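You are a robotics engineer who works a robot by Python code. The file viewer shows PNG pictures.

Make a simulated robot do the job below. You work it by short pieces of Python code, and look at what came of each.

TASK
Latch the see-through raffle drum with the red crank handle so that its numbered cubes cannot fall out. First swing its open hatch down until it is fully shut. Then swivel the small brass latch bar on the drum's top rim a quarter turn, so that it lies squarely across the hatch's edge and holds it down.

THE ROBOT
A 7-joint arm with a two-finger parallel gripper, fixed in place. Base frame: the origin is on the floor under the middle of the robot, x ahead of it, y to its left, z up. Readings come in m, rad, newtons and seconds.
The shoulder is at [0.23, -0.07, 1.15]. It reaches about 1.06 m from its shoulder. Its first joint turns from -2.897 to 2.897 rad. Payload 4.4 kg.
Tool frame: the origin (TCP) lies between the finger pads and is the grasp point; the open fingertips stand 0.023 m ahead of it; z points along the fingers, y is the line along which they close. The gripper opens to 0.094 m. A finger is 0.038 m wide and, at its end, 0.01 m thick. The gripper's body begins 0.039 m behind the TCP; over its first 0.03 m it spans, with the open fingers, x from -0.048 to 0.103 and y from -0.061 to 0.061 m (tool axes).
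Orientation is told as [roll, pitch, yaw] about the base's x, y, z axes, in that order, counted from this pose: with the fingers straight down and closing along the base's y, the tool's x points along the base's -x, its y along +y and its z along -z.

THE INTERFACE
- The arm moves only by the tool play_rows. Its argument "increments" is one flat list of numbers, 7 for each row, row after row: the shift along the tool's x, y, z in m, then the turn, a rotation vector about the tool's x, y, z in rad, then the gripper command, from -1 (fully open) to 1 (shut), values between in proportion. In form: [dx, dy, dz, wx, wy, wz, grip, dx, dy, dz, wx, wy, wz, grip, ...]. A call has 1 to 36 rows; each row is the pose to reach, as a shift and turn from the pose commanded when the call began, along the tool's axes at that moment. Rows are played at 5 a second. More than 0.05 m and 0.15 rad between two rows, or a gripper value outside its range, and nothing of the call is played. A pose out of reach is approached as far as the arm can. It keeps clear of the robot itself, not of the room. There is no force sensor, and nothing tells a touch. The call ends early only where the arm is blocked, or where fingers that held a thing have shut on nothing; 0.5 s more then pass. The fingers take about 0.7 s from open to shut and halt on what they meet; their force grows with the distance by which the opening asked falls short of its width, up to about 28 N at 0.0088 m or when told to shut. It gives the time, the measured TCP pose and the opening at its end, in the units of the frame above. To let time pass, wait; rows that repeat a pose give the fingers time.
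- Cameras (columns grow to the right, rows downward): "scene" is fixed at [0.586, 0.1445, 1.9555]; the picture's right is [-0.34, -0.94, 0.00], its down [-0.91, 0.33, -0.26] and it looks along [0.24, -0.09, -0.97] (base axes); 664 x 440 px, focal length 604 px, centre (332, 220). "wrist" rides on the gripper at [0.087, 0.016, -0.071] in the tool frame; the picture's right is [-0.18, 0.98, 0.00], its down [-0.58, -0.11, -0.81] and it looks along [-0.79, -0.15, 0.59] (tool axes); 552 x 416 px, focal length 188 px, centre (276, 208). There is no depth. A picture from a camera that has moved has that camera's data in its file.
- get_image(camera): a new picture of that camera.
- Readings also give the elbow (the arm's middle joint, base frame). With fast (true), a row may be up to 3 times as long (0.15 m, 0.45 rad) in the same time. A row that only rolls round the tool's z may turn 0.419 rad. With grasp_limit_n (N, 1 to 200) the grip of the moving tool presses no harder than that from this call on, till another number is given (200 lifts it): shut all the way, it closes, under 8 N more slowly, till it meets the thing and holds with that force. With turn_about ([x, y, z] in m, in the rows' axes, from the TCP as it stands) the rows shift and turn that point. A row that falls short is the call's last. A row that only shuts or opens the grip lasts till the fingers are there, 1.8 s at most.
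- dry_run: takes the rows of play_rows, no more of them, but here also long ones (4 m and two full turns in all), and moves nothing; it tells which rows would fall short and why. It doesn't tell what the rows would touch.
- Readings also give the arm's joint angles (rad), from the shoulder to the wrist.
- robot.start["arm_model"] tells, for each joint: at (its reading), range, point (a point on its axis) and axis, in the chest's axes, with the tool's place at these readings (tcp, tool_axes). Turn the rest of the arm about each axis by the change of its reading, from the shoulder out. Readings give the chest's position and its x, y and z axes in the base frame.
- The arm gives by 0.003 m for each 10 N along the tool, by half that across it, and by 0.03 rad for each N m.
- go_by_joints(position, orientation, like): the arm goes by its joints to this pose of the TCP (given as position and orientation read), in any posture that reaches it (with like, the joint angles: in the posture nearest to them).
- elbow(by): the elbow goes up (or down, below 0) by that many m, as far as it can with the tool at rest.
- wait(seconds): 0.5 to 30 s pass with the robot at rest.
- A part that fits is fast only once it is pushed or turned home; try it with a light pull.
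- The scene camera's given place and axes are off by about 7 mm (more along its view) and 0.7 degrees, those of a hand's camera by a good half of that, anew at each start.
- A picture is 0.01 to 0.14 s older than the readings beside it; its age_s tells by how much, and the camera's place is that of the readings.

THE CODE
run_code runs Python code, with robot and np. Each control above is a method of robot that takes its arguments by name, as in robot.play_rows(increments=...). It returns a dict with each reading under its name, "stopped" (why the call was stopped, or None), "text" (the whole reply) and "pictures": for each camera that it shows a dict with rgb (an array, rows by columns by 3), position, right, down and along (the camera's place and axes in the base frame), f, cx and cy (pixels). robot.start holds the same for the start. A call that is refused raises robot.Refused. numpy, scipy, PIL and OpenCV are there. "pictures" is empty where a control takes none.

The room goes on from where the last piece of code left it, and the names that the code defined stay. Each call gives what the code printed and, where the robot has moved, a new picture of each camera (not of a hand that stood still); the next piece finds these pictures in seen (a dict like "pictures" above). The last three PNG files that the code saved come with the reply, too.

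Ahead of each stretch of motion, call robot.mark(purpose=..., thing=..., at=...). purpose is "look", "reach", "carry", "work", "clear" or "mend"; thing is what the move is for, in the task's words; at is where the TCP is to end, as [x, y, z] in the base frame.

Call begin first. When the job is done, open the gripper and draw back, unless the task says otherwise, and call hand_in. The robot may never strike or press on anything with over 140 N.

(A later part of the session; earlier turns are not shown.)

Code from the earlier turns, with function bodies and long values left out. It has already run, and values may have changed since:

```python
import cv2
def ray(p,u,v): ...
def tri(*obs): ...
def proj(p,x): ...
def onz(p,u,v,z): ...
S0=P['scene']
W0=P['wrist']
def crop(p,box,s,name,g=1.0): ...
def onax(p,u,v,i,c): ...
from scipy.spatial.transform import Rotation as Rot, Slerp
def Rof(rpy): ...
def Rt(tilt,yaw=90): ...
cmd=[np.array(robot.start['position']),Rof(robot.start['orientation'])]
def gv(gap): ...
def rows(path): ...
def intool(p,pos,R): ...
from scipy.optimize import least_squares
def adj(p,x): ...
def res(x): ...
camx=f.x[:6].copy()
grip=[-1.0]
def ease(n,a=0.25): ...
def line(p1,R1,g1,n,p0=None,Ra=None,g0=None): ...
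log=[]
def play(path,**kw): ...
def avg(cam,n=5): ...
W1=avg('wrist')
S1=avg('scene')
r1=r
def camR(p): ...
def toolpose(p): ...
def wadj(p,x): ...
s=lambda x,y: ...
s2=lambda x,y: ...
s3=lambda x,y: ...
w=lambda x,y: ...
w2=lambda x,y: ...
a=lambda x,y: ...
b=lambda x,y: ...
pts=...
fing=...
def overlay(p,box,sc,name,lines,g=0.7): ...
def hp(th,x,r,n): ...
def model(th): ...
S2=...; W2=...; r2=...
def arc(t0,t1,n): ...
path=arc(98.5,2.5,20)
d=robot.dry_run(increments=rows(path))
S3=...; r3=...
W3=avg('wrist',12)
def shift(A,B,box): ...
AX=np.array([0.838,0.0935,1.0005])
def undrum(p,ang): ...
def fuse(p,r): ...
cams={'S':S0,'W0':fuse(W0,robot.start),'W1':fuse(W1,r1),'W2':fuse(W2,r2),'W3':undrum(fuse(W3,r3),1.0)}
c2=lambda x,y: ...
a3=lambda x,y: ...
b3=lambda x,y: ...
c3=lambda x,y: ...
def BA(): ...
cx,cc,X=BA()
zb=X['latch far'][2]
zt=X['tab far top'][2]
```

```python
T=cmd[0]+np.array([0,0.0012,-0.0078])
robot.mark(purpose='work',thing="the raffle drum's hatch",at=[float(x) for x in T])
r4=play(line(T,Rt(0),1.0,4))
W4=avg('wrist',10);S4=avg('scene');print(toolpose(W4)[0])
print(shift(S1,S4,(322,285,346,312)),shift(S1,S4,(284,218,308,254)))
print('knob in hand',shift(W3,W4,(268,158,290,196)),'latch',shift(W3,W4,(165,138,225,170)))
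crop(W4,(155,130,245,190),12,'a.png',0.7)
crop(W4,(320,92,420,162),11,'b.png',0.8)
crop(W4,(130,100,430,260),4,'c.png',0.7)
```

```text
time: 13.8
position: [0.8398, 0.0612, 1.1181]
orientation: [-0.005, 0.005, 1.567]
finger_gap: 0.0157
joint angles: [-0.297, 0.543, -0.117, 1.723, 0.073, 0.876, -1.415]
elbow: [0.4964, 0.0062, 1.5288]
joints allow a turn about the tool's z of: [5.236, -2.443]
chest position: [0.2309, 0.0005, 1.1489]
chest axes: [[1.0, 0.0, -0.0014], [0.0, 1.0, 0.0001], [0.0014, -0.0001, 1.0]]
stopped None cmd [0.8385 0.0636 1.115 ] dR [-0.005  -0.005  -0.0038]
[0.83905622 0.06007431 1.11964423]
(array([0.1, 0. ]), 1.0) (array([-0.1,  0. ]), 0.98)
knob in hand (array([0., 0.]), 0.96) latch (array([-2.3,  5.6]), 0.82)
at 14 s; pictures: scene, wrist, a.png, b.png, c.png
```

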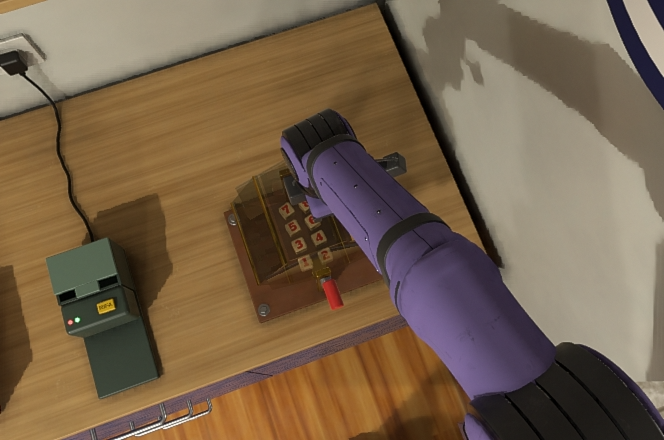

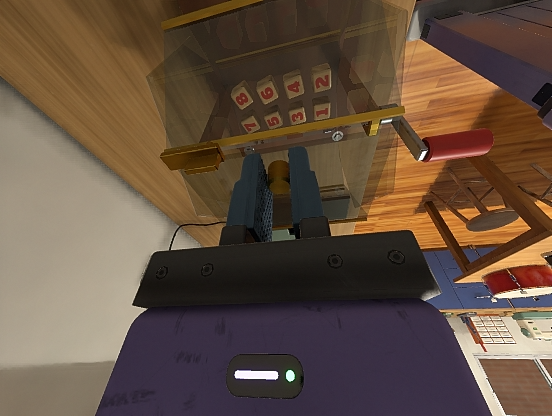

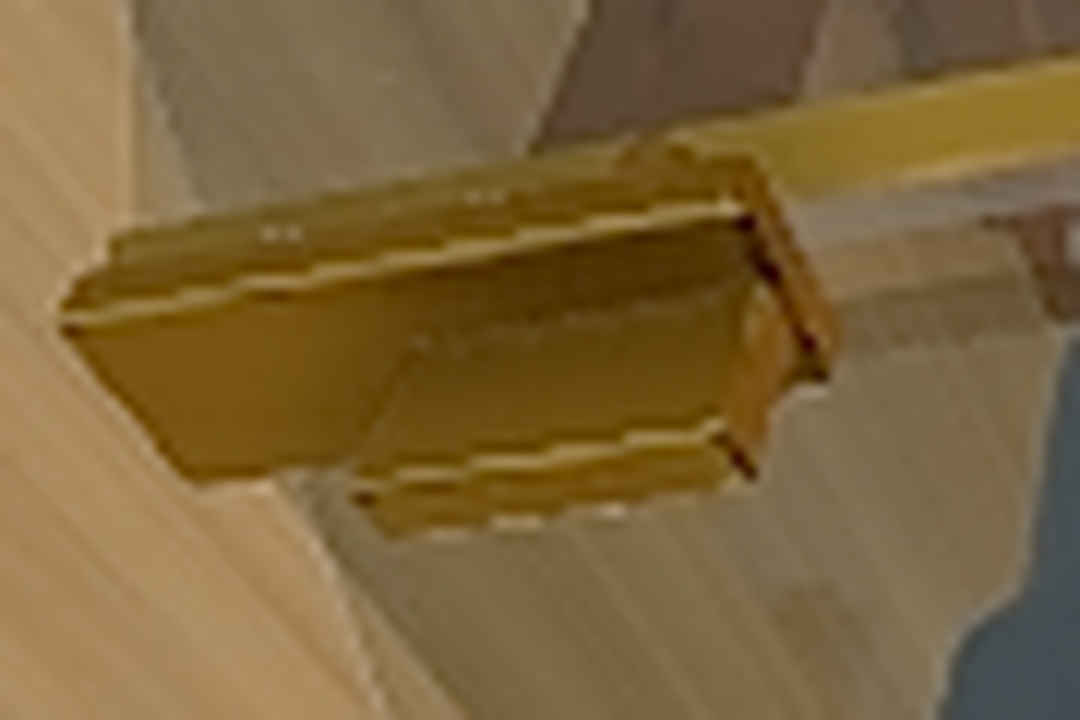

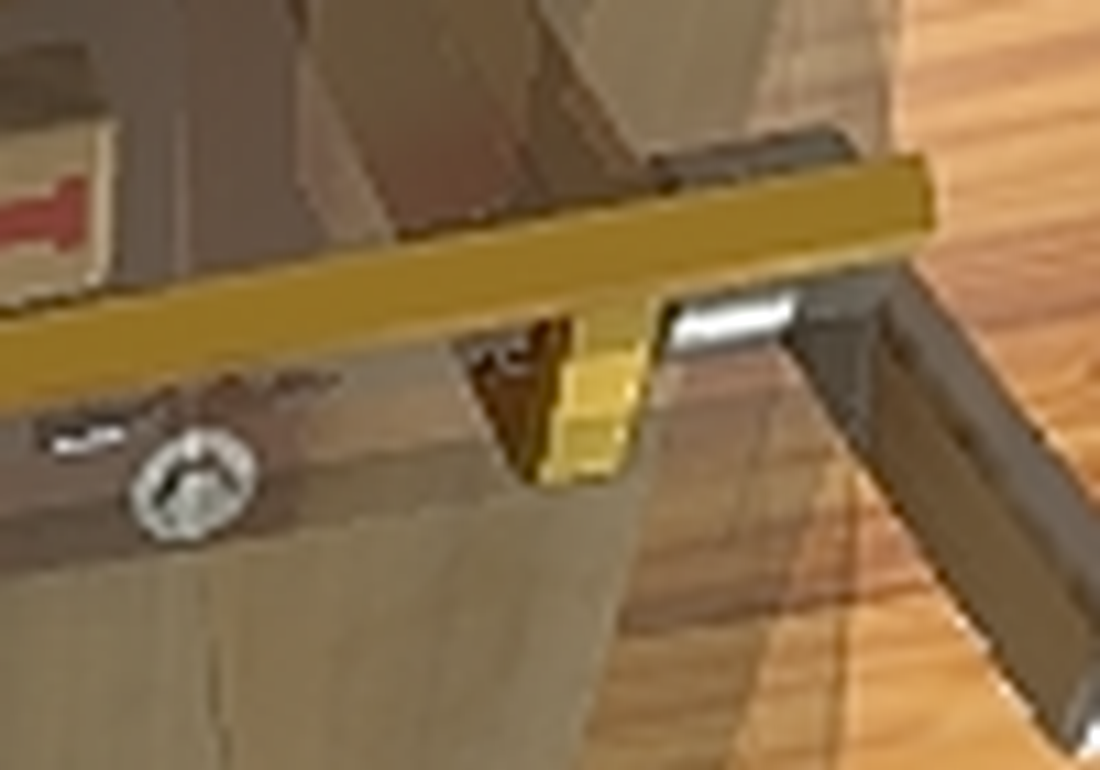

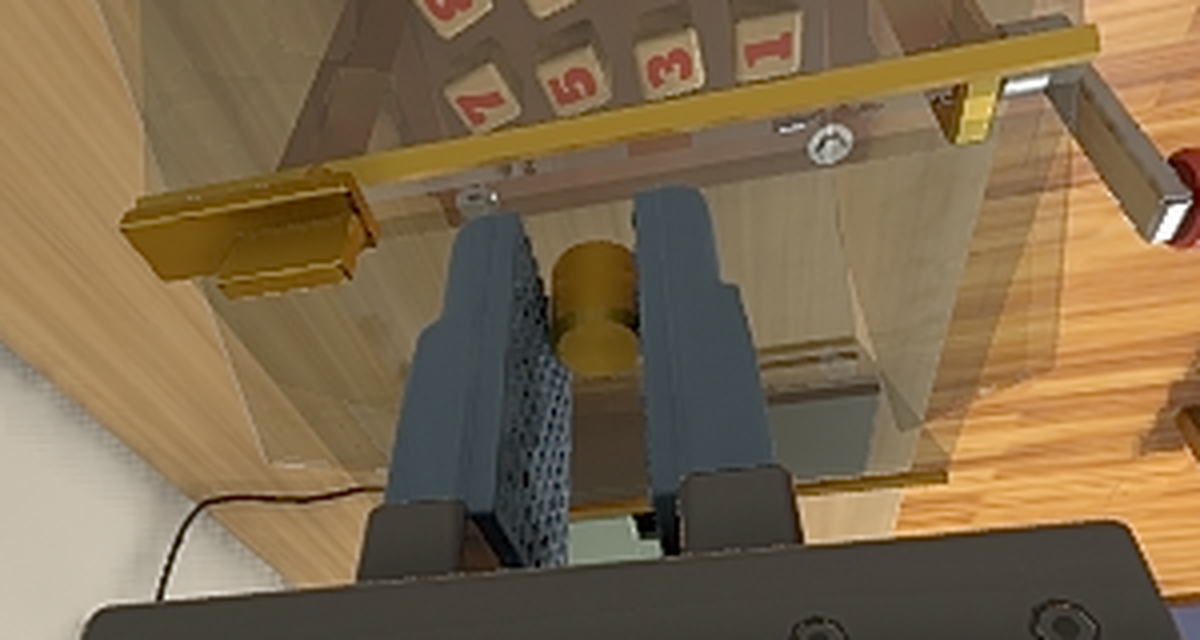

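```python
cams['W4']=undrum(fuse(W4,r4),0.15)
a4=lambda x,y:('W4',155+x/12,130+y/12)
b4=lambda x,y:('W4',320+x/11,92+y/11)
c4=lambda x,y:('W4',130+x/4,100+y/4)
pts['cube7'].append(c4(478,104));pts['cube5'].append(c4(572,86));pts['cube3'].append(c4(670,70));pts['cube1'].append(c4(770,48))
pts['rim near'].append(b4(930,195));pts['hinge near'].append(c4(947,477))
pts['latch far'].append(a4(125,408));pts['tab far top'].append(a4(367,517));pts['tab near top'].append(a4(738,455));pts['bar near'].append(a4(787,298))
pts['crank top'].append(c4(1172,220))
cx,cc,X=BA()
for y in (0.039,0.042,0.045): print('pin W1',onax(cc['W1'],*b(452,455)[1:],1,y))
for y in (0.039,0.036,0.033): print('pin W4',onax(cc['W4'],*a4(660,145)[1:],1,y),onax(cc['W3'],*a3(685,92)[1:],1,y))
zb=X['latch far'][2];zt=X['tab far top'][2]
for uv in[(58,322),(190,490),(745,205),(828,380)]: print('bar',onz(cc['W4'],*a4(*uv)[1:],zb))
print('bar under',onax(cc['W4'],*a4(85,270)[1:],1,0.0335))
print('knob top',[onz(cc['W4'],130+600/4,100+349/4,z) for z in (1.106,1.108,1.11)])
crop(W4,(198,134,230,166),30,'a.png',0.6)
crop(W1,(234,118,266,144),30,'b.png',0.6)
def knob(c,z0,z1,r=0.008): return [[np.array([c[0]+r*np.cos(u),c[1]+r*np.sin(u),z]) for u in np.linspace(0,2*np.pi,25)] for z in(z0,z1)]
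overlay(cc['W4'],(240,140,320,210),12,'c.png',knob((0.8395,0.061),1.0905,1.1075))
```

```text
[-0.0017 -0.0022  0.0031 -0.0003 -0.0051  0.0059  0.001  -0.0041 -0.0075
 -0.007  -0.0053 -0.004 ] {'W0': array([-0.    , -0.0002,  0.0003]), 'W1': array([ 0.0001, -0.0005, -0.0001]), 'W2': array([-0.0002,  0.0003,  0.0004]), 'W3': array([ 0.    ,  0.0009, -0.0002]), 'W4': array([ 0.0002, -0.0001, -0.0002])} rms 0.6553806594530849
bolt nl [0.7496 0.2063 0.8554] [0.2, 0.3]
bolt nr [ 0.749  -0.0227  0.8589] [0.0, 0.0]
bolt fl [0.9297 0.2077 0.8549] [0.1, 0.3]
bolt fr [ 0.9283 -0.0209  0.8604] [0.0, 0.0]
c nl [0.732  0.2198 0.8537] [0.2, 0.4]
c nr [ 0.7337 -0.0387  0.8517] [0.2, 0.3]
c fl [0.9485 0.22   0.8568] [0.1, 0.2]
cube1 [0.7904 0.1092 0.9391] [0.2, 0.4, 0.3, 0.1]
cube7 [0.8894 0.1094 0.9397] [0.4, 0.4, 0.3, 0.7]
cube8 [0.8884 0.0736 0.9403] [0.2, 0.2, 0.1, 0.1]
cube3 [0.8231 0.1095 0.9409] [0.1, 0.3, 0.3, 0.2]
cube5 [0.8563 0.1092 0.9402] [0.3, 0.2, 0.3, 0.3]
cube6 [0.8561 0.0735 0.9395] [0.2, 0.1, 0.3, 0.3]
cube4 [0.8236 0.0733 0.939 ] [0.4, 0.2, 0.2, 0.1]
red end [0.6849 0.0901 1.0614] [1.3, 0.8, 1.3, 1.1]
knob c [0.8394 0.1582 1.1632] [0.2, 0.4, 0.1]
knob end [0.8396 0.1664 1.1618] [0.2, 0.2, 0.4, 0.4]
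hatch far top [0.9083 0.1482 1.1784] [0.2, 0.2, 0.2]
hatch near top [0.7705 0.1484 1.1776] [1.0, 1.3, 0.0, 0.1]
rim near [0.7682 0.0377 1.0857] [0.4, 0.4, 0.4, 0.5, 0.3]
r far [ 0.9118 -0.0096  1.0016] [0.4, 0.1, 0.1]
hinge near [0.7682 0.1451 1.0862] [1.1, 0.0, 0.2, 0.3, 0.2]
hinge far [0.9112 0.1437 1.083 ] [0.1, 0.2]
l near [0.7704 0.1919 0.995 ] [0.1, 0.3]
l far [0.9103 0.1918 1.001 ] [0.1, 0.2]
latch far [0.9084 0.0391 1.0956] [0.7, 0.3, 0.2, 0.2]
tab far top [0.8908 0.0392 1.1074] [0.7, 0.4, 0.1, 0.2]
hatch near bot [0.7703 0.1348 1.0929] [0.0, 0.1]
tab near top [0.8718 0.0393 1.1069] [0.1, 0.1, 0.0]
bar near [0.8714 0.0391 1.0958] [0.4, 0.2, 0.1]
crank top [0.7304 0.0911 1.0649] [0.2, 0.9, 0.3, 0.2]
pin W1 [0.88   0.039  1.0834]
pin W1 [0.8793 0.042  1.0853]
pin W1 [0.8786 0.045  1.0872]
pin W4 [0.8817 0.039  1.0805] [0.8822 0.039  1.0793]
pin W4 [0.879  0.036  1.0855] [0.8792 0.036  1.0853]
pin W4 [0.8763 0.033  1.0906] [0.8763 0.033  1.0913]
bar [0.908  0.0336 1.0956]
bar [0.9087 0.0449 1.0956]
bar [0.8711 0.0338 1.0956]
bar [0.8716 0.0444 1.0956]
bar under [0.908  0.0335 1.0916]
knob top [array([0.84  , 0.0626, 1.106 ]), array([0.8396, 0.0604, 1.108 ]), array([0.8392, 0.0583, 1.11  ])]
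at 14 s; pictures: a.png, b.png, c.png
```

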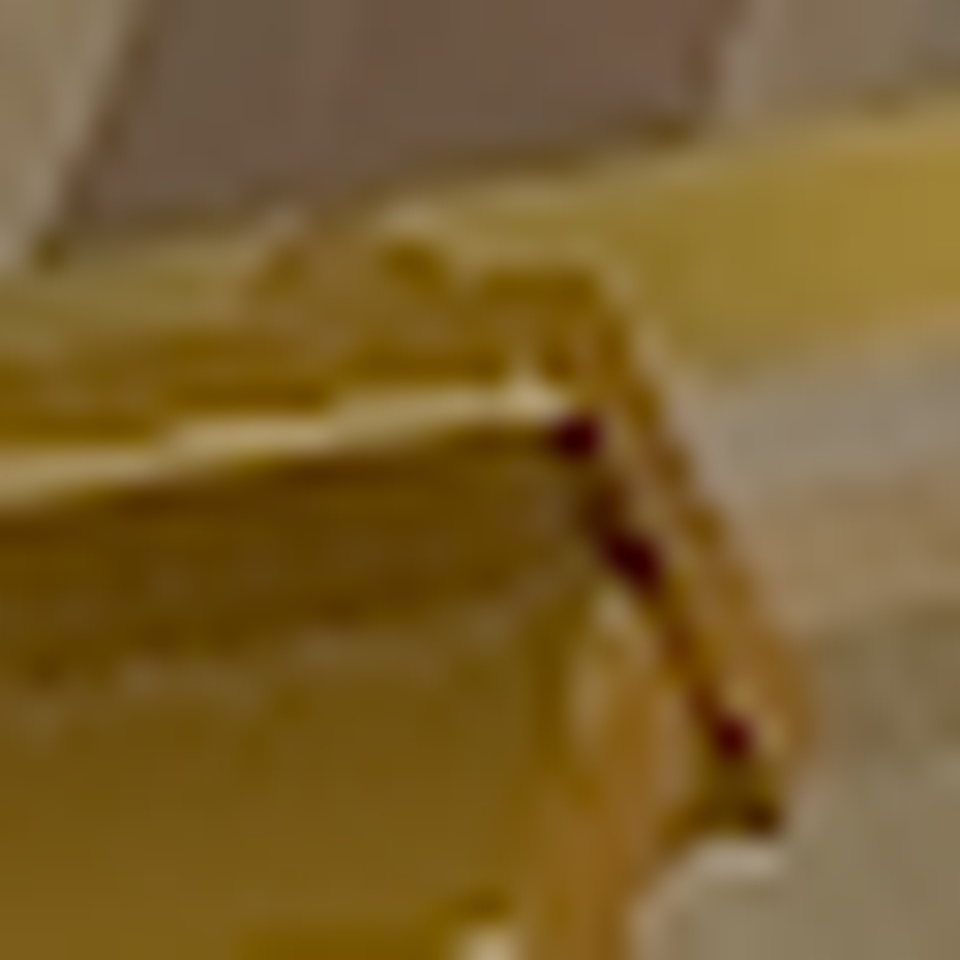

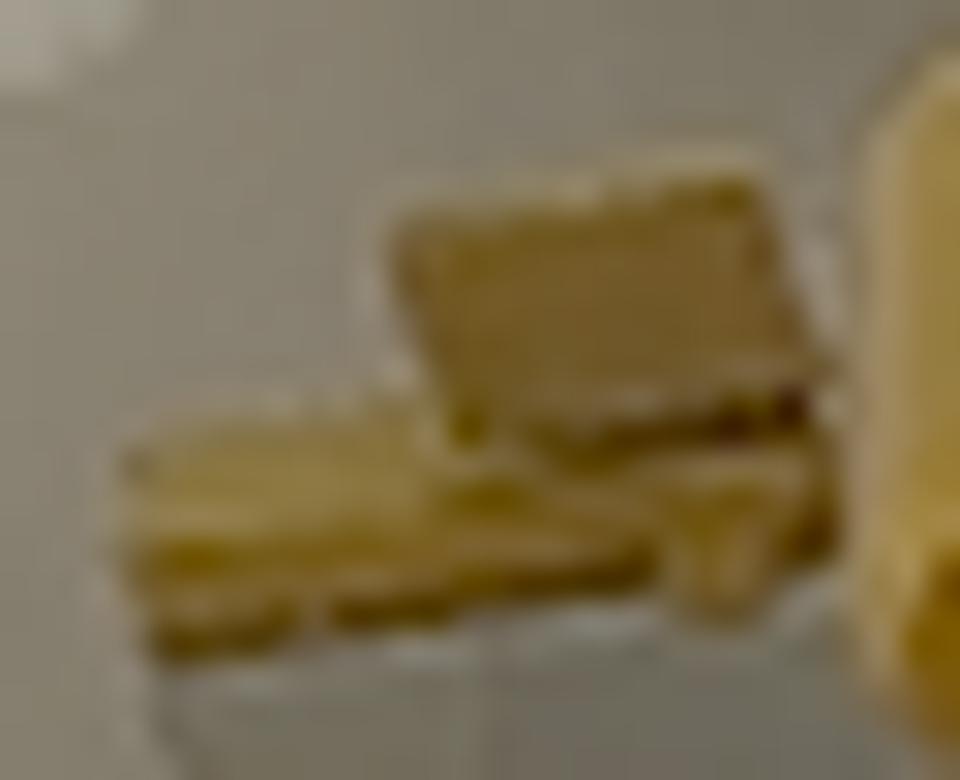

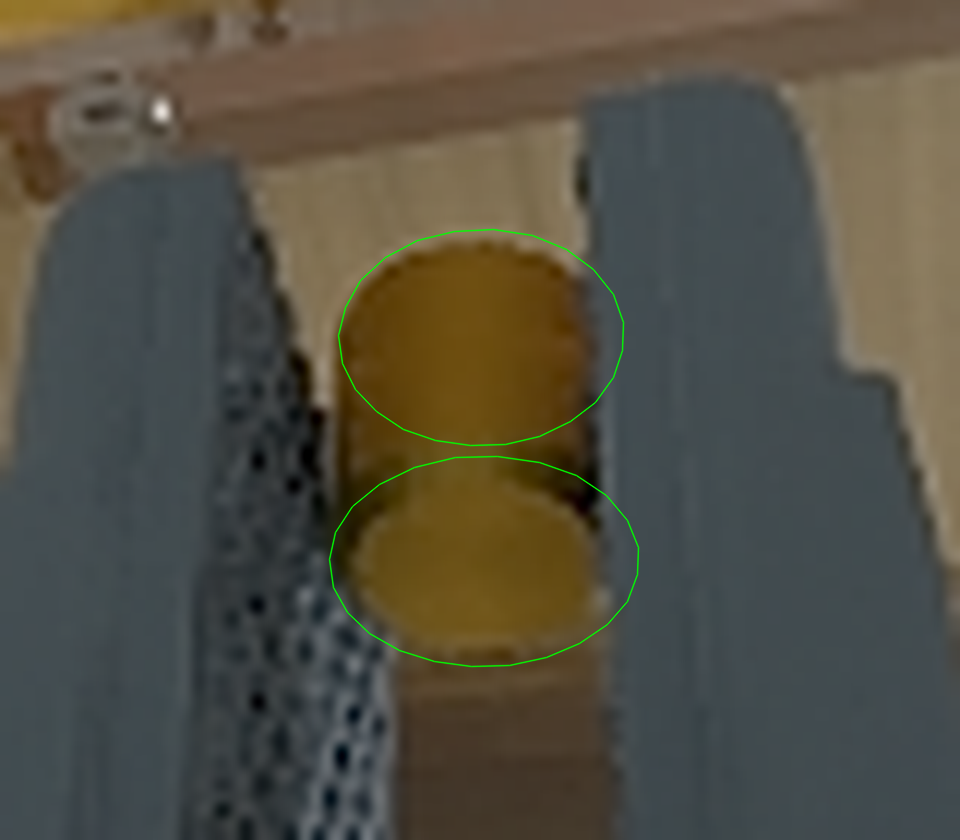

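```python
p0=cmd[0]+np.array([0,0,0.003]);go=gv(0.027)
robot.mark(purpose='clear',thing="the raffle drum's hatch",at=[float(x) for x in p0])
play([(p0,Rt(0),1.0),(p0,Rt(0),go)])
T=np.array([0.8785,0.0415,1.142])
n=18;ez=np.r_[ease(6,0.4),np.ones(n-6)];ex=np.r_[np.zeros(3),ease(n-3)]
path=[(np.r_[p0[:2]+(T-p0)[:2]*u,p0[2]+(1.145-p0[2])*v+(T[2]-1.145)*u],Rt(0,90*(1-u)),go+(gv(0.02)-go)*u) for u,v in zip(ex,ez)]
d=robot.dry_run(increments=rows(path));print(d['text'])
if 'every row' in d['text'] and log[-1]['finger_gap']>0.022:
    robot.mark(purpose='reach',thing="the small brass latch bar",at=[float(x) for x in T])
    r5=play(path)
    W5=avg('wrist',10);S5=avg('scene');print(toolpose(W5)[0])
    print(shift(S1,S5,(322,285,346,312)),shift(S1,S5,(284,218,308,254)))
    PV=np.array([0.8791,0.0391,0])
    def latch(ang):
        Q=Rot.from_euler('z',ang,degrees=True).as_matrix()
        return [[PV+Q@np.array([x,y,z]) for x,y in((x0,-h),(x1,-h),(x1,h),(x0,h),(x0,-h))] for x0,x1,h,z in((-.0077,.0293,.0055,1.0956),(-.0073,.0117,.002,1.1072))]
    overlay(wadj(fuse(W5,r5),cx[:6]),(210,110,370,240),7,'a.png',latch(0)+knob((0.8395,0.061),1.0905,1.1075))
    crop(W5,(150,0,500,240),3,'b.png',0.7)
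```

```text
time: 14.5
position: [0.8393, 0.0612, 1.1166]
orientation: [0.0, 0.0, 1.572]
finger_gap: 0.0267
joint angles: [-0.295, 0.543, -0.112, 1.726, 0.073, 0.874, -1.419]
elbow: [0.4964, 0.0062, 1.5288]
joints allow a turn about the tool's z of: [5.236, -2.443]
chest position: [0.2309, 0.0008, 1.1489]
chest axes: [[1.0, 0.0001, -0.0014], [-0.0001, 1.0, 0.0], [0.0014, 0.0, 1.0]]
stopped None cmd [0.8385 0.0636 1.118 ] dR [0.     0.     0.0012]
every row is in reach
time: 18.4
position: [0.8786, 0.038, 1.1412]
orientation: [-0.003, 0.002, 0.004]
finger_gap: 0.0207
joint angles: [-0.501, 0.628, -0.492, 1.587, 0.333, 1.012, -0.093]
elbow: [0.5051, 0.0561, 1.5077]
joints allow a turn about the tool's z of: [3.665, -3.84]
chest position: [0.231, 0.0007, 1.1489]
chest axes: [[1.0, 0.0, -0.0015], [0.0, 1.0, 0.0], [0.0015, 0.0, 1.0]]
stopped None cmd [0.8785 0.0415 1.142 ] dR [-0.003  0.002  0.004]
[0.87917684 0.03990477 1.14162581]
(array([ 0. , -0.1]), 1.0) (array([-0.1,  0. ]), 0.98)
at 18 s; pictures: scene, wrist, a.png, b.png
```

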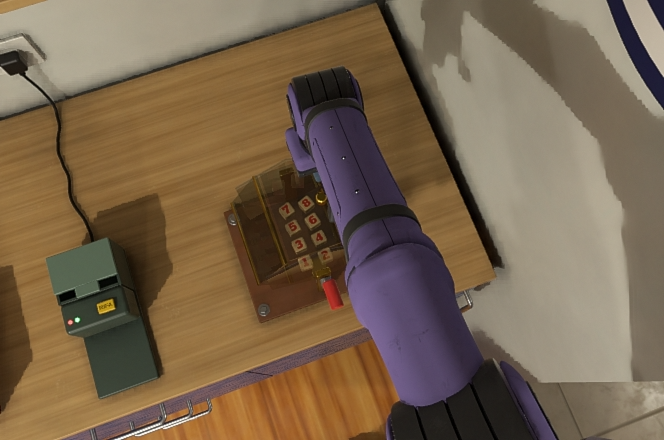

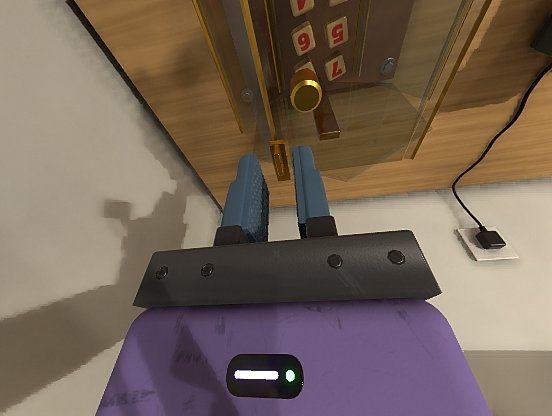

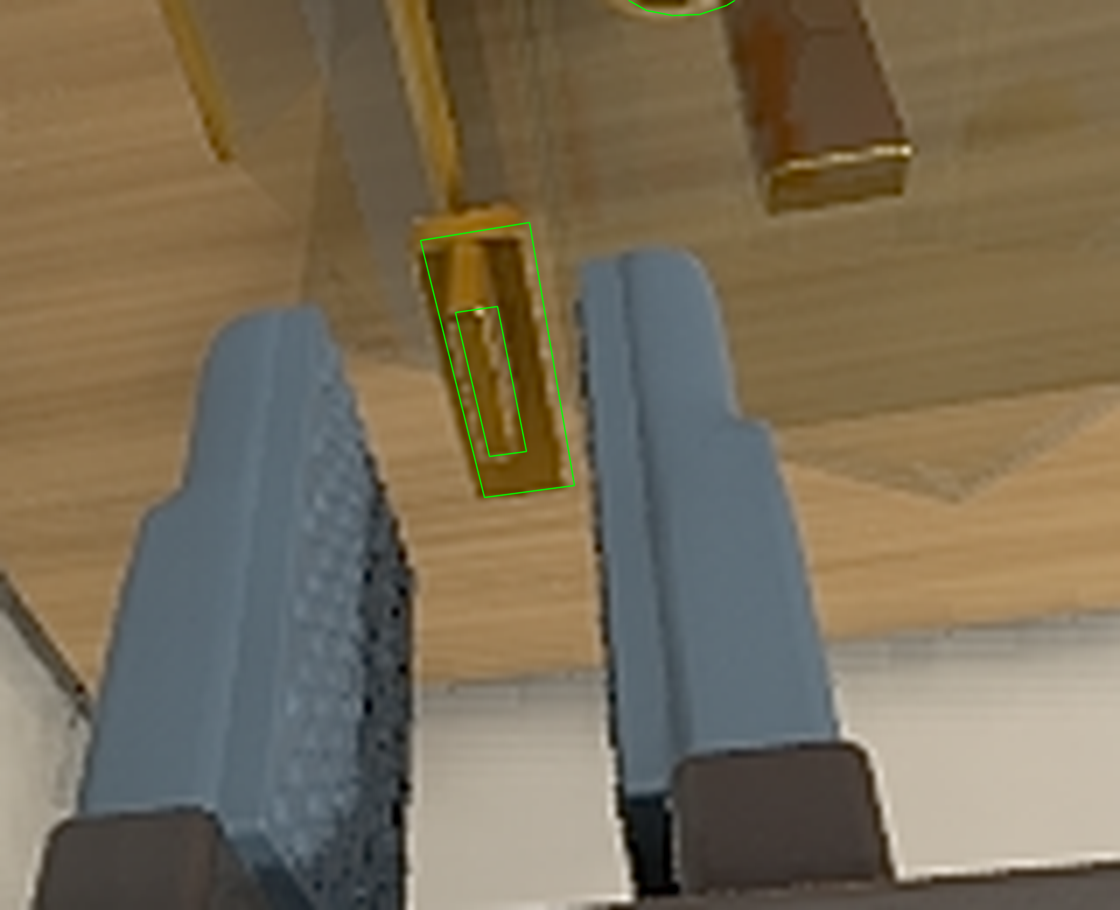

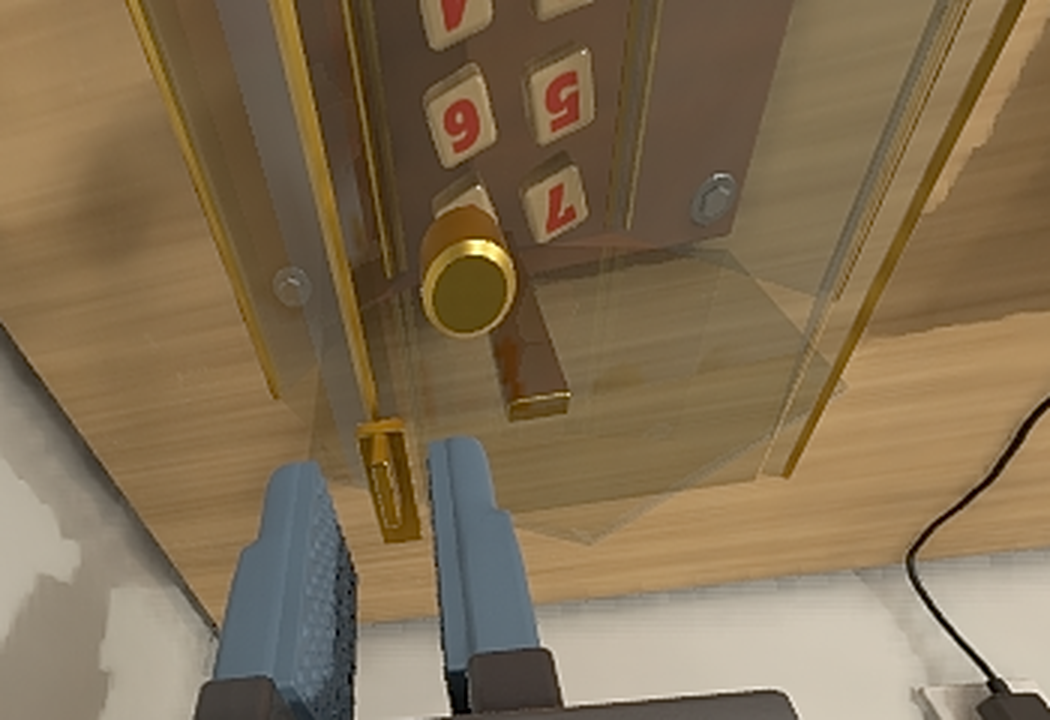

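```python
T=np.array([0.8787,0.0410,1.1218])
robot.mark(purpose='reach',thing="the small brass latch bar",at=[float(x) for x in T])
path=line(T,Rt(0,0),grip[0],5)+[(T,Rt(0,0),1.0)]
r6=play(path,grasp_limit_n=15)
W6=avg('wrist',8);S6=avg('scene');print(toolpose(W6)[0])
print(shift(S1,S6,(322,285,346,312)),shift(S1,S6,(284,218,308,254)))
overlay(wadj(fuse(W6,r6),cx[:6]),(210,110,370,240),7,'a.png',latch(0)+knob((0.8395,0.061),1.0905,1.1075))
```

```text
time: 20.6
position: [0.8792, 0.0377, 1.1211]
orientation: [-0.002, 0.005, -0.001]
finger_gap: 0.0037
joint angles: [-0.494, 0.649, -0.482, 1.602, 0.342, 0.979, -0.098]
elbow: [0.5131, 0.0603, 1.5006]
joints allow a turn about the tool's z of: [3.665, -3.84]
chest position: [0.2311, 0.0009, 1.1488]
chest axes: [[1.0, 0.0, -0.0016], [0.0, 1.0, -0.0001], [0.0016, 0.0001, 1.0]]
stopped None cmd [0.8787 0.041  1.1218] dR [-0.002  0.005 -0.001]
[0.87819604 0.0395136  1.12313783]
(array([-0.4,  0. ]), 0.92) (array([0., 0.]), 0.98)
at 21 s; pictures: scene, wrist, a.png
```

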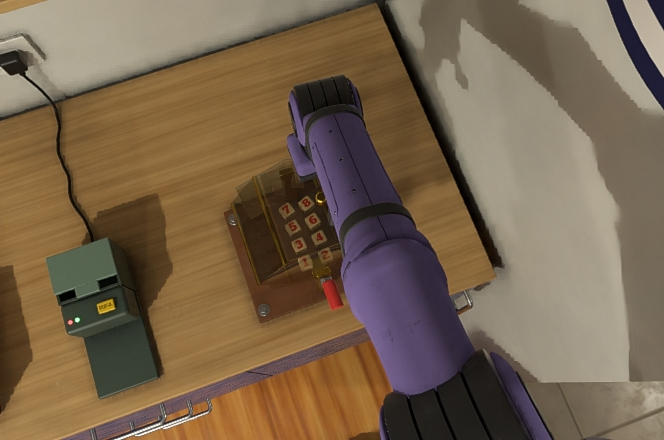

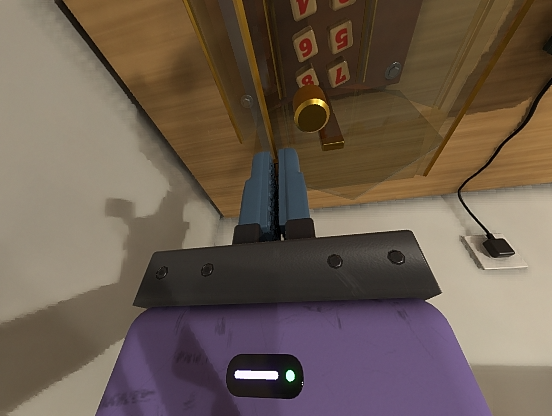

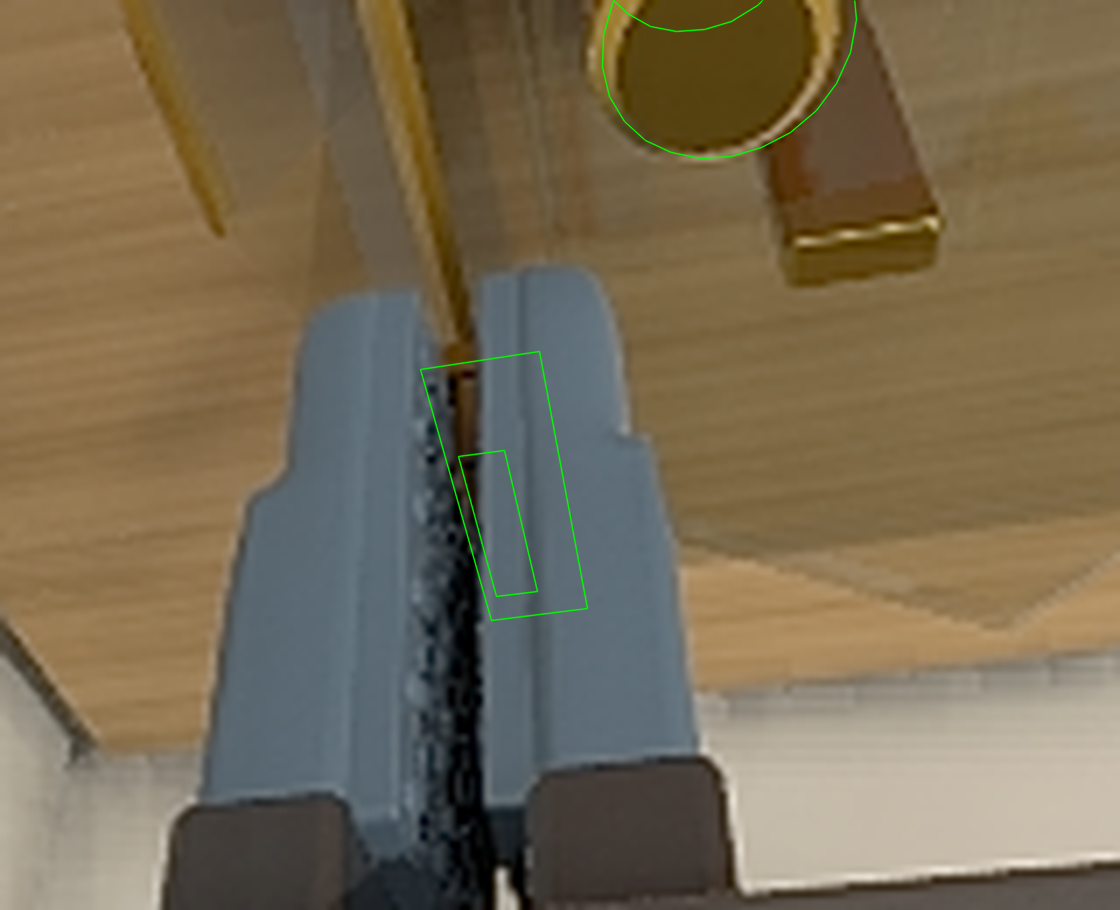

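```python
T=cmd[0].copy()
path=[(T,Rt(0,90*u),1.0) for u in ease(15)]
d=robot.dry_run(increments=rows(path));print(d['text'])
if 'every row' in d['text']:
    robot.mark(purpose='work',thing="the small brass latch bar",at=[float(x) for x in T])
    r7=play(path)
    W7=avg('wrist',8);S7=avg('scene');print(toolpose(W7)[0])
    print(shift(S1,S7,(322,285,340,312)),shift(S1,S7,(284,218,308,254)))
    overlay(wadj(fuse(W7,r7),cx[:6]),(210,110,370,240),7,'a.png',latch(90)+knob((0.8395,0.061),1.0905,1.1075))
```

```text
every row is in reach
time: 23.8
position: [0.8797, 0.0368, 1.1231]
orientation: [-0.004, 0.004, 1.57]
finger_gap: 0.0038
joint angles: [-0.236, 0.6, -0.099, 1.606, 0.063, 0.932, -1.454]
elbow: [0.5215, -0.0011, 1.511]
joints allow a turn about the tool's z of: [5.236, -2.269]
chest position: [0.2314, 0.0006, 1.1488]
chest axes: [[1.0, 0.0, -0.0018], [0.0, 1.0, 0.0001], [0.0018, -0.0001, 1.0]]
stopped None cmd [0.8787 0.041  1.1218] dR [-0.004  -0.004  -0.0008]
[0.87917445 0.03888207 1.12274099]
(array([-0.4,  0.2]), 0.99) (array([ 0.3, -0.1]), 0.96)
at 24 s; pictures: scene, wrist, a.png
```

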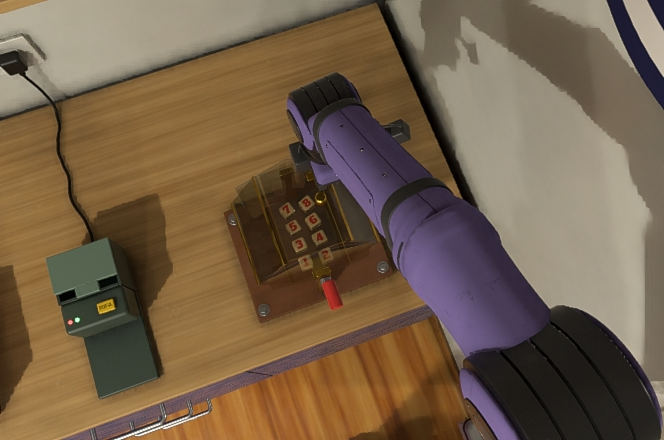

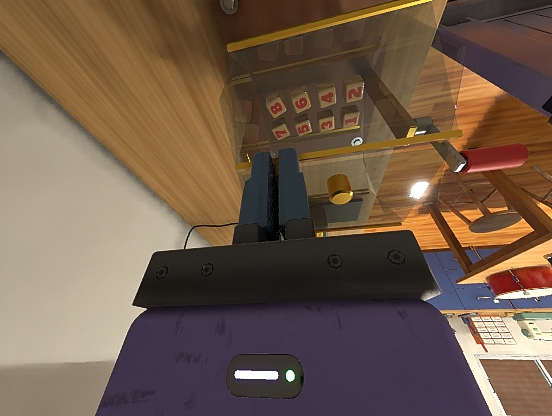

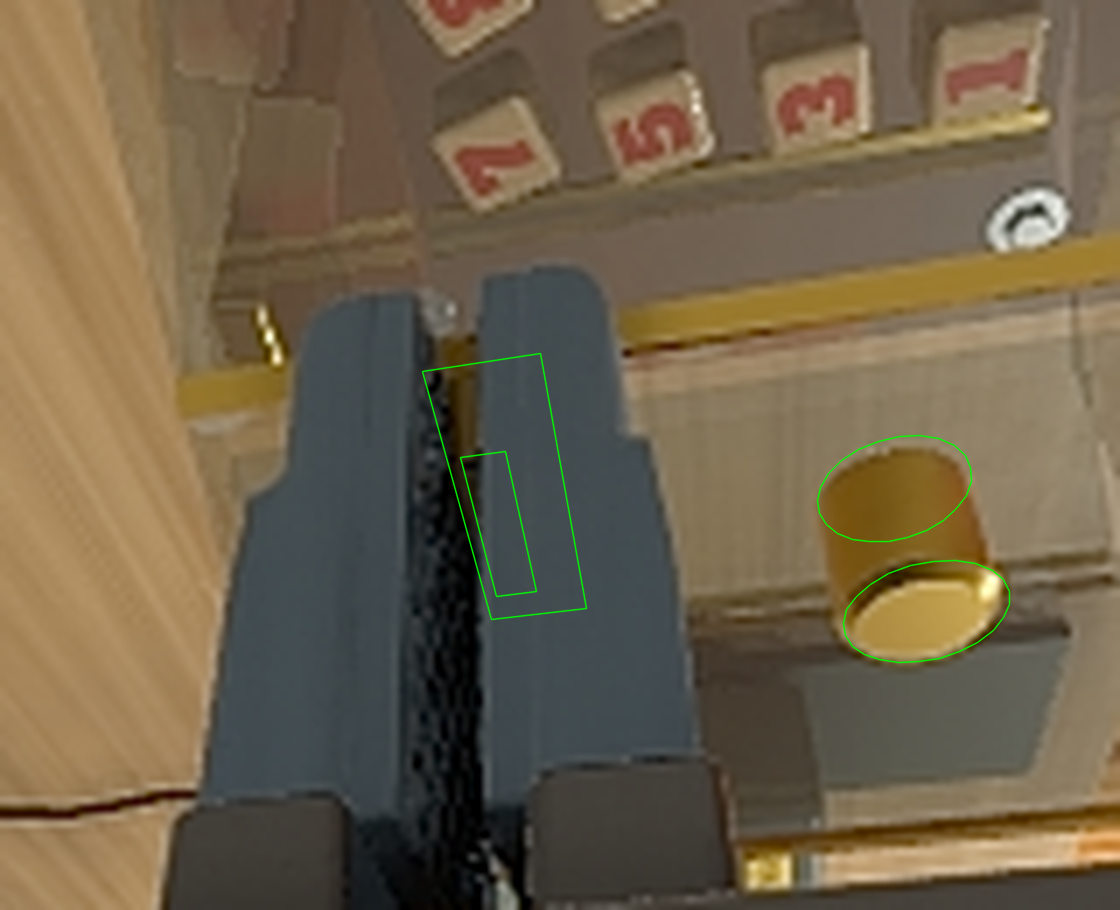

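```python
robot.mark(purpose='clear',thing="the small brass latch bar",at=[float(x) for x in T])
r8=play([(T,cmd[1],gv(0.024))])
W8=avg('wrist',8)
C8=wadj(fuse(W8,r8),cx[:6])
overlay(C8,(210,110,370,240),7,'a.png',latch(90)+knob((0.8395,0.061),1.0905,1.1075))
crop(W8,(255,150,305,205),18,'b.png',0.6)
```

```text
time: 24.3
position: [0.877, 0.0383, 1.1203]
orientation: [0.004, 0.001, 1.572]
finger_gap: 0.0239
joint angles: [-0.234, 0.602, -0.096, 1.606, 0.065, 0.939, -1.457]
elbow: [0.5194, -0.0046, 1.509]
joints allow a turn about the tool's z of: [5.236, -2.269]
chest position: [0.231, 0.0007, 1.1489]
chest axes: [[1.0, 0.0, -0.0015], [0.0, 1.0, 0.0], [0.0015, 0.0, 1.0]]
stopped None cmd [0.8787 0.041  1.1218] dR [-0.001   0.004   0.0012]
at 24 s; pictures: scene, wrist, a.png, b.png
```

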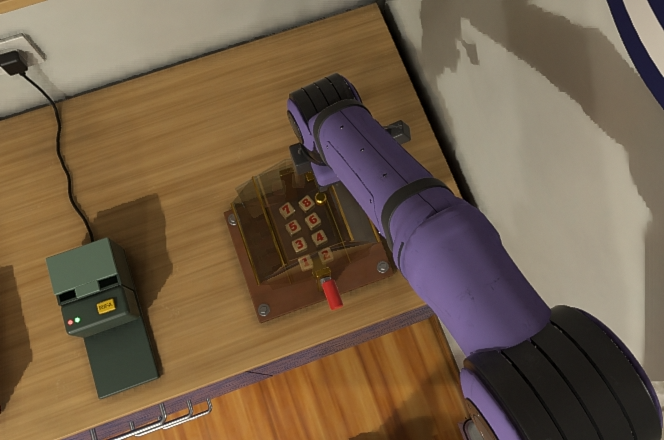

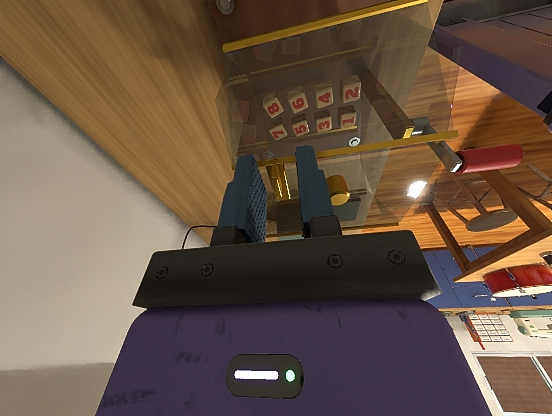

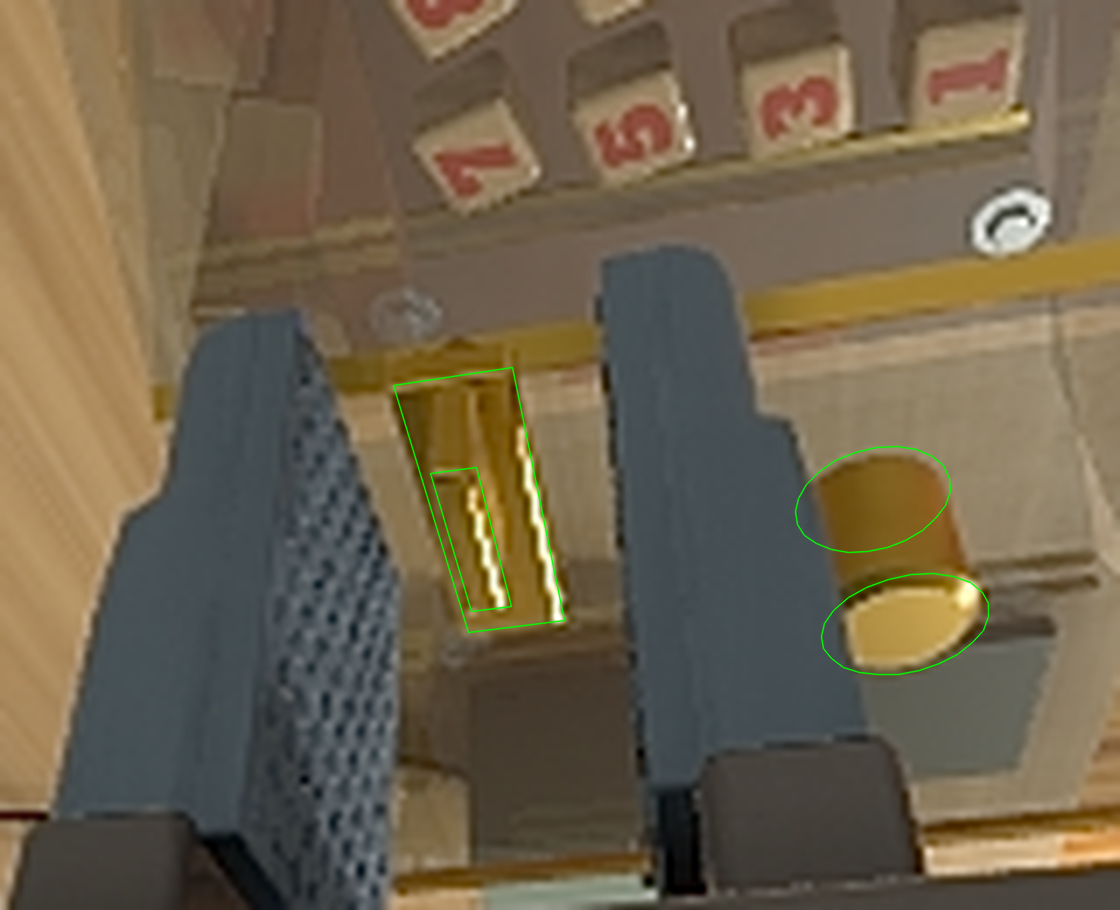

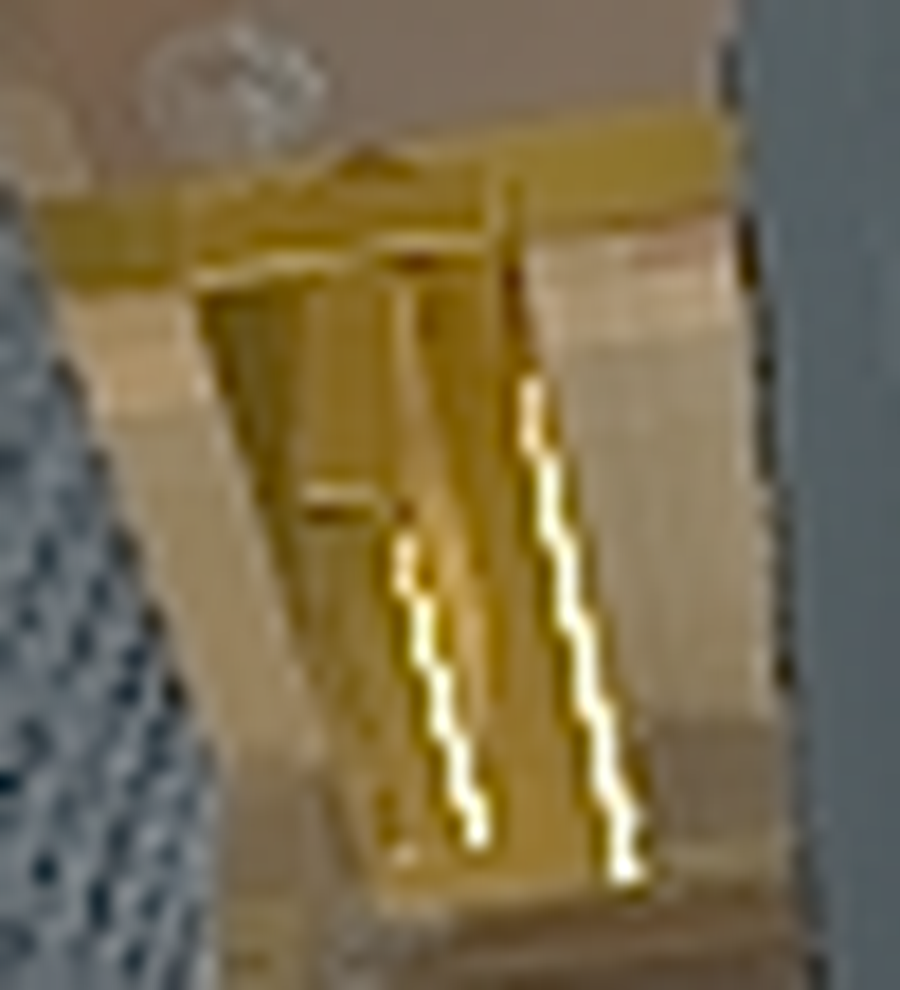

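```python
p0=cmd[0].copy();E=np.array([0.83,-0.03,1.25]);M=p0+np.array([0,0,0.09])
path=[((1-u)**2*p0+2*u*(1-u)*M+u*u*E,cmd[1],grip[0]+(-1-grip[0])*float(np.clip((u-0.2)/0.7,0,1))) for u in ease(9,0.35)]
robot.mark(purpose='clear',thing="the small brass latch bar",at=[float(x) for x in E])
r9=play(path)
W9=avg('wrist',8);S9=avg('scene')
print(shift(S1,S9,(322,285,340,312)),shift(S1,S9,(284,218,308,254)))
crop(S9,(210,130,410,330),5,'a.png',0.7)
overlay(adj(S9,cx[6:]),(285,145,355,215),14,'b.png',latch(90)+knob((0.8395,0.061),1.0905,1.1075))
crop(W9,(200,110,380,240),6,'c.png',0.7)
```

```text
time: 27.0
position: [0.8305, -0.0326, 1.2488]
orientation: [0.006, 0.001, 1.57]
finger_gap: 0.094
joint angles: [-0.164, 0.379, -0.133, 1.642, 0.052, 1.129, -1.553]
elbow: [0.4415, -0.0381, 1.568]
joints allow a turn about the tool's z of: [5.411, -1.571]
chest position: [0.2309, 0.0005, 1.1489]
chest axes: [[1.0, -0.0001, -0.0014], [0.0001, 1.0, 0.0001], [0.0014, -0.0001, 1.0]]
stopped None cmd [ 0.83 -0.03  1.25] dR [-0.001   0.006  -0.0008]
(array([-0.4,  0.2]), 0.99) (array([ 0.3, -0.1]), 0.96)
at 27 s; pictures: scene, wrist, a.png, b.png, c.png
```

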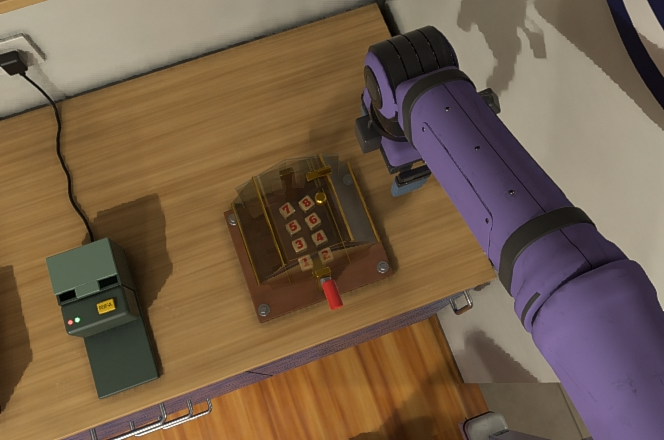

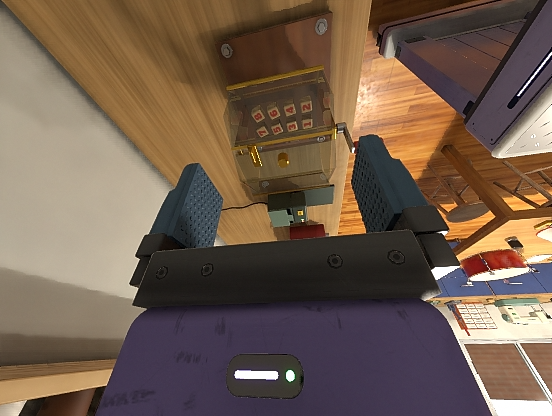

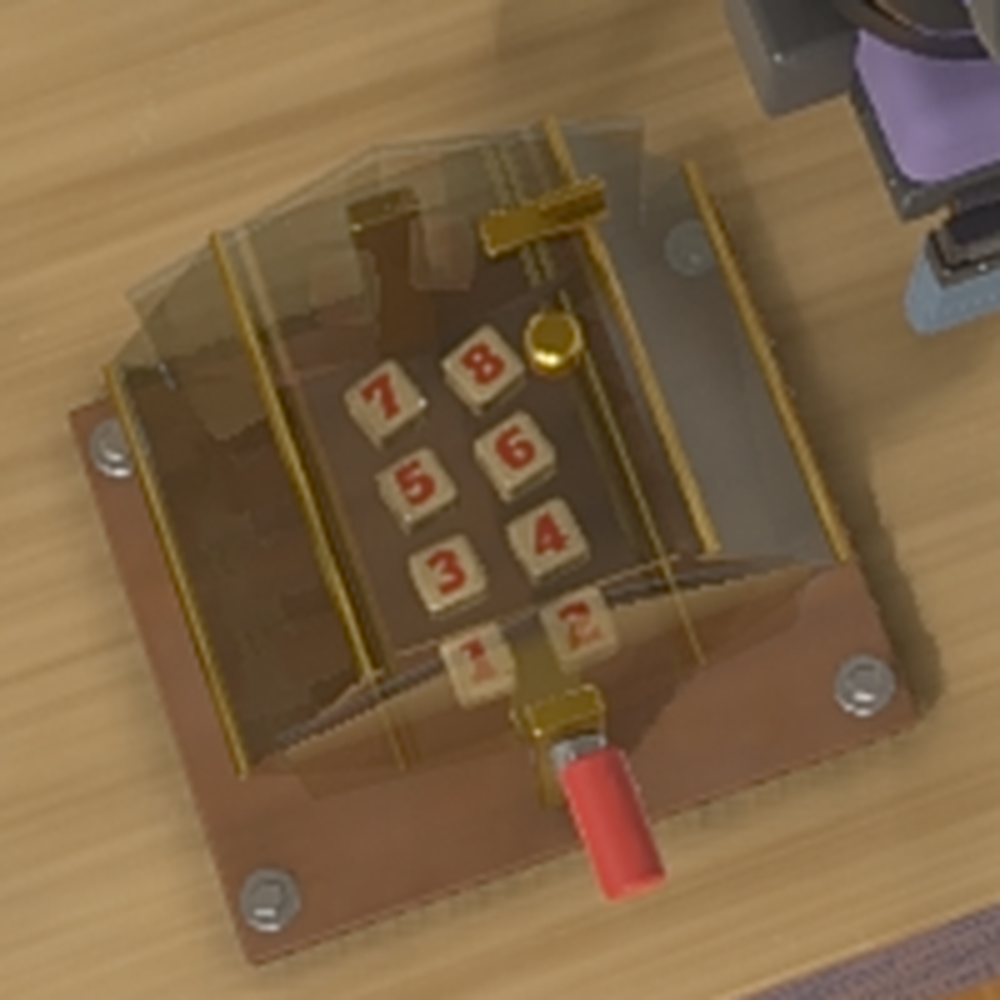

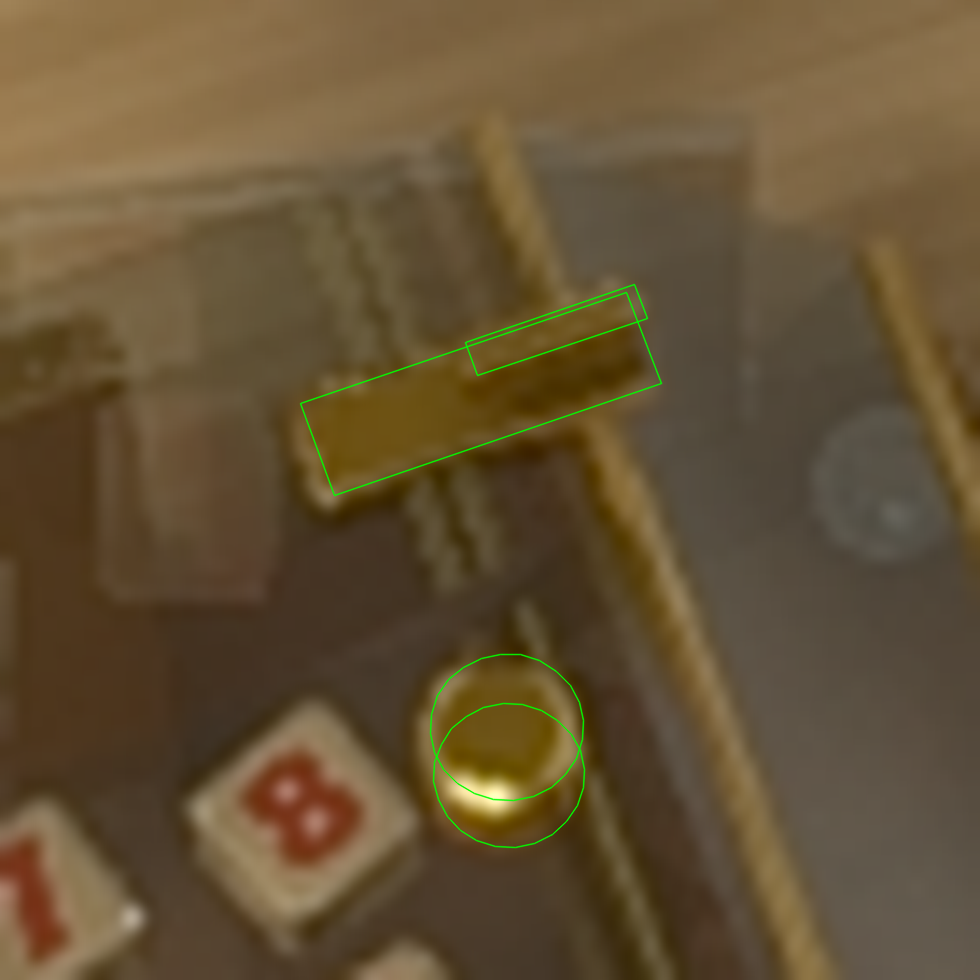

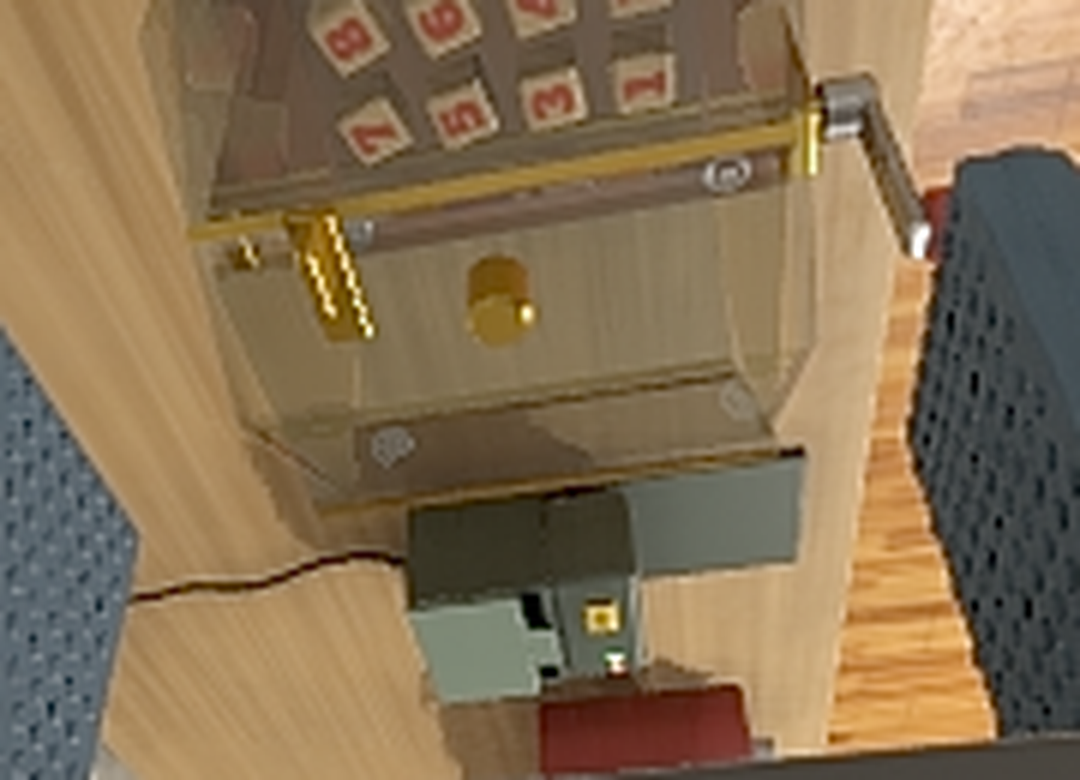

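Request:
hand_in()

```text
Handed in.
```

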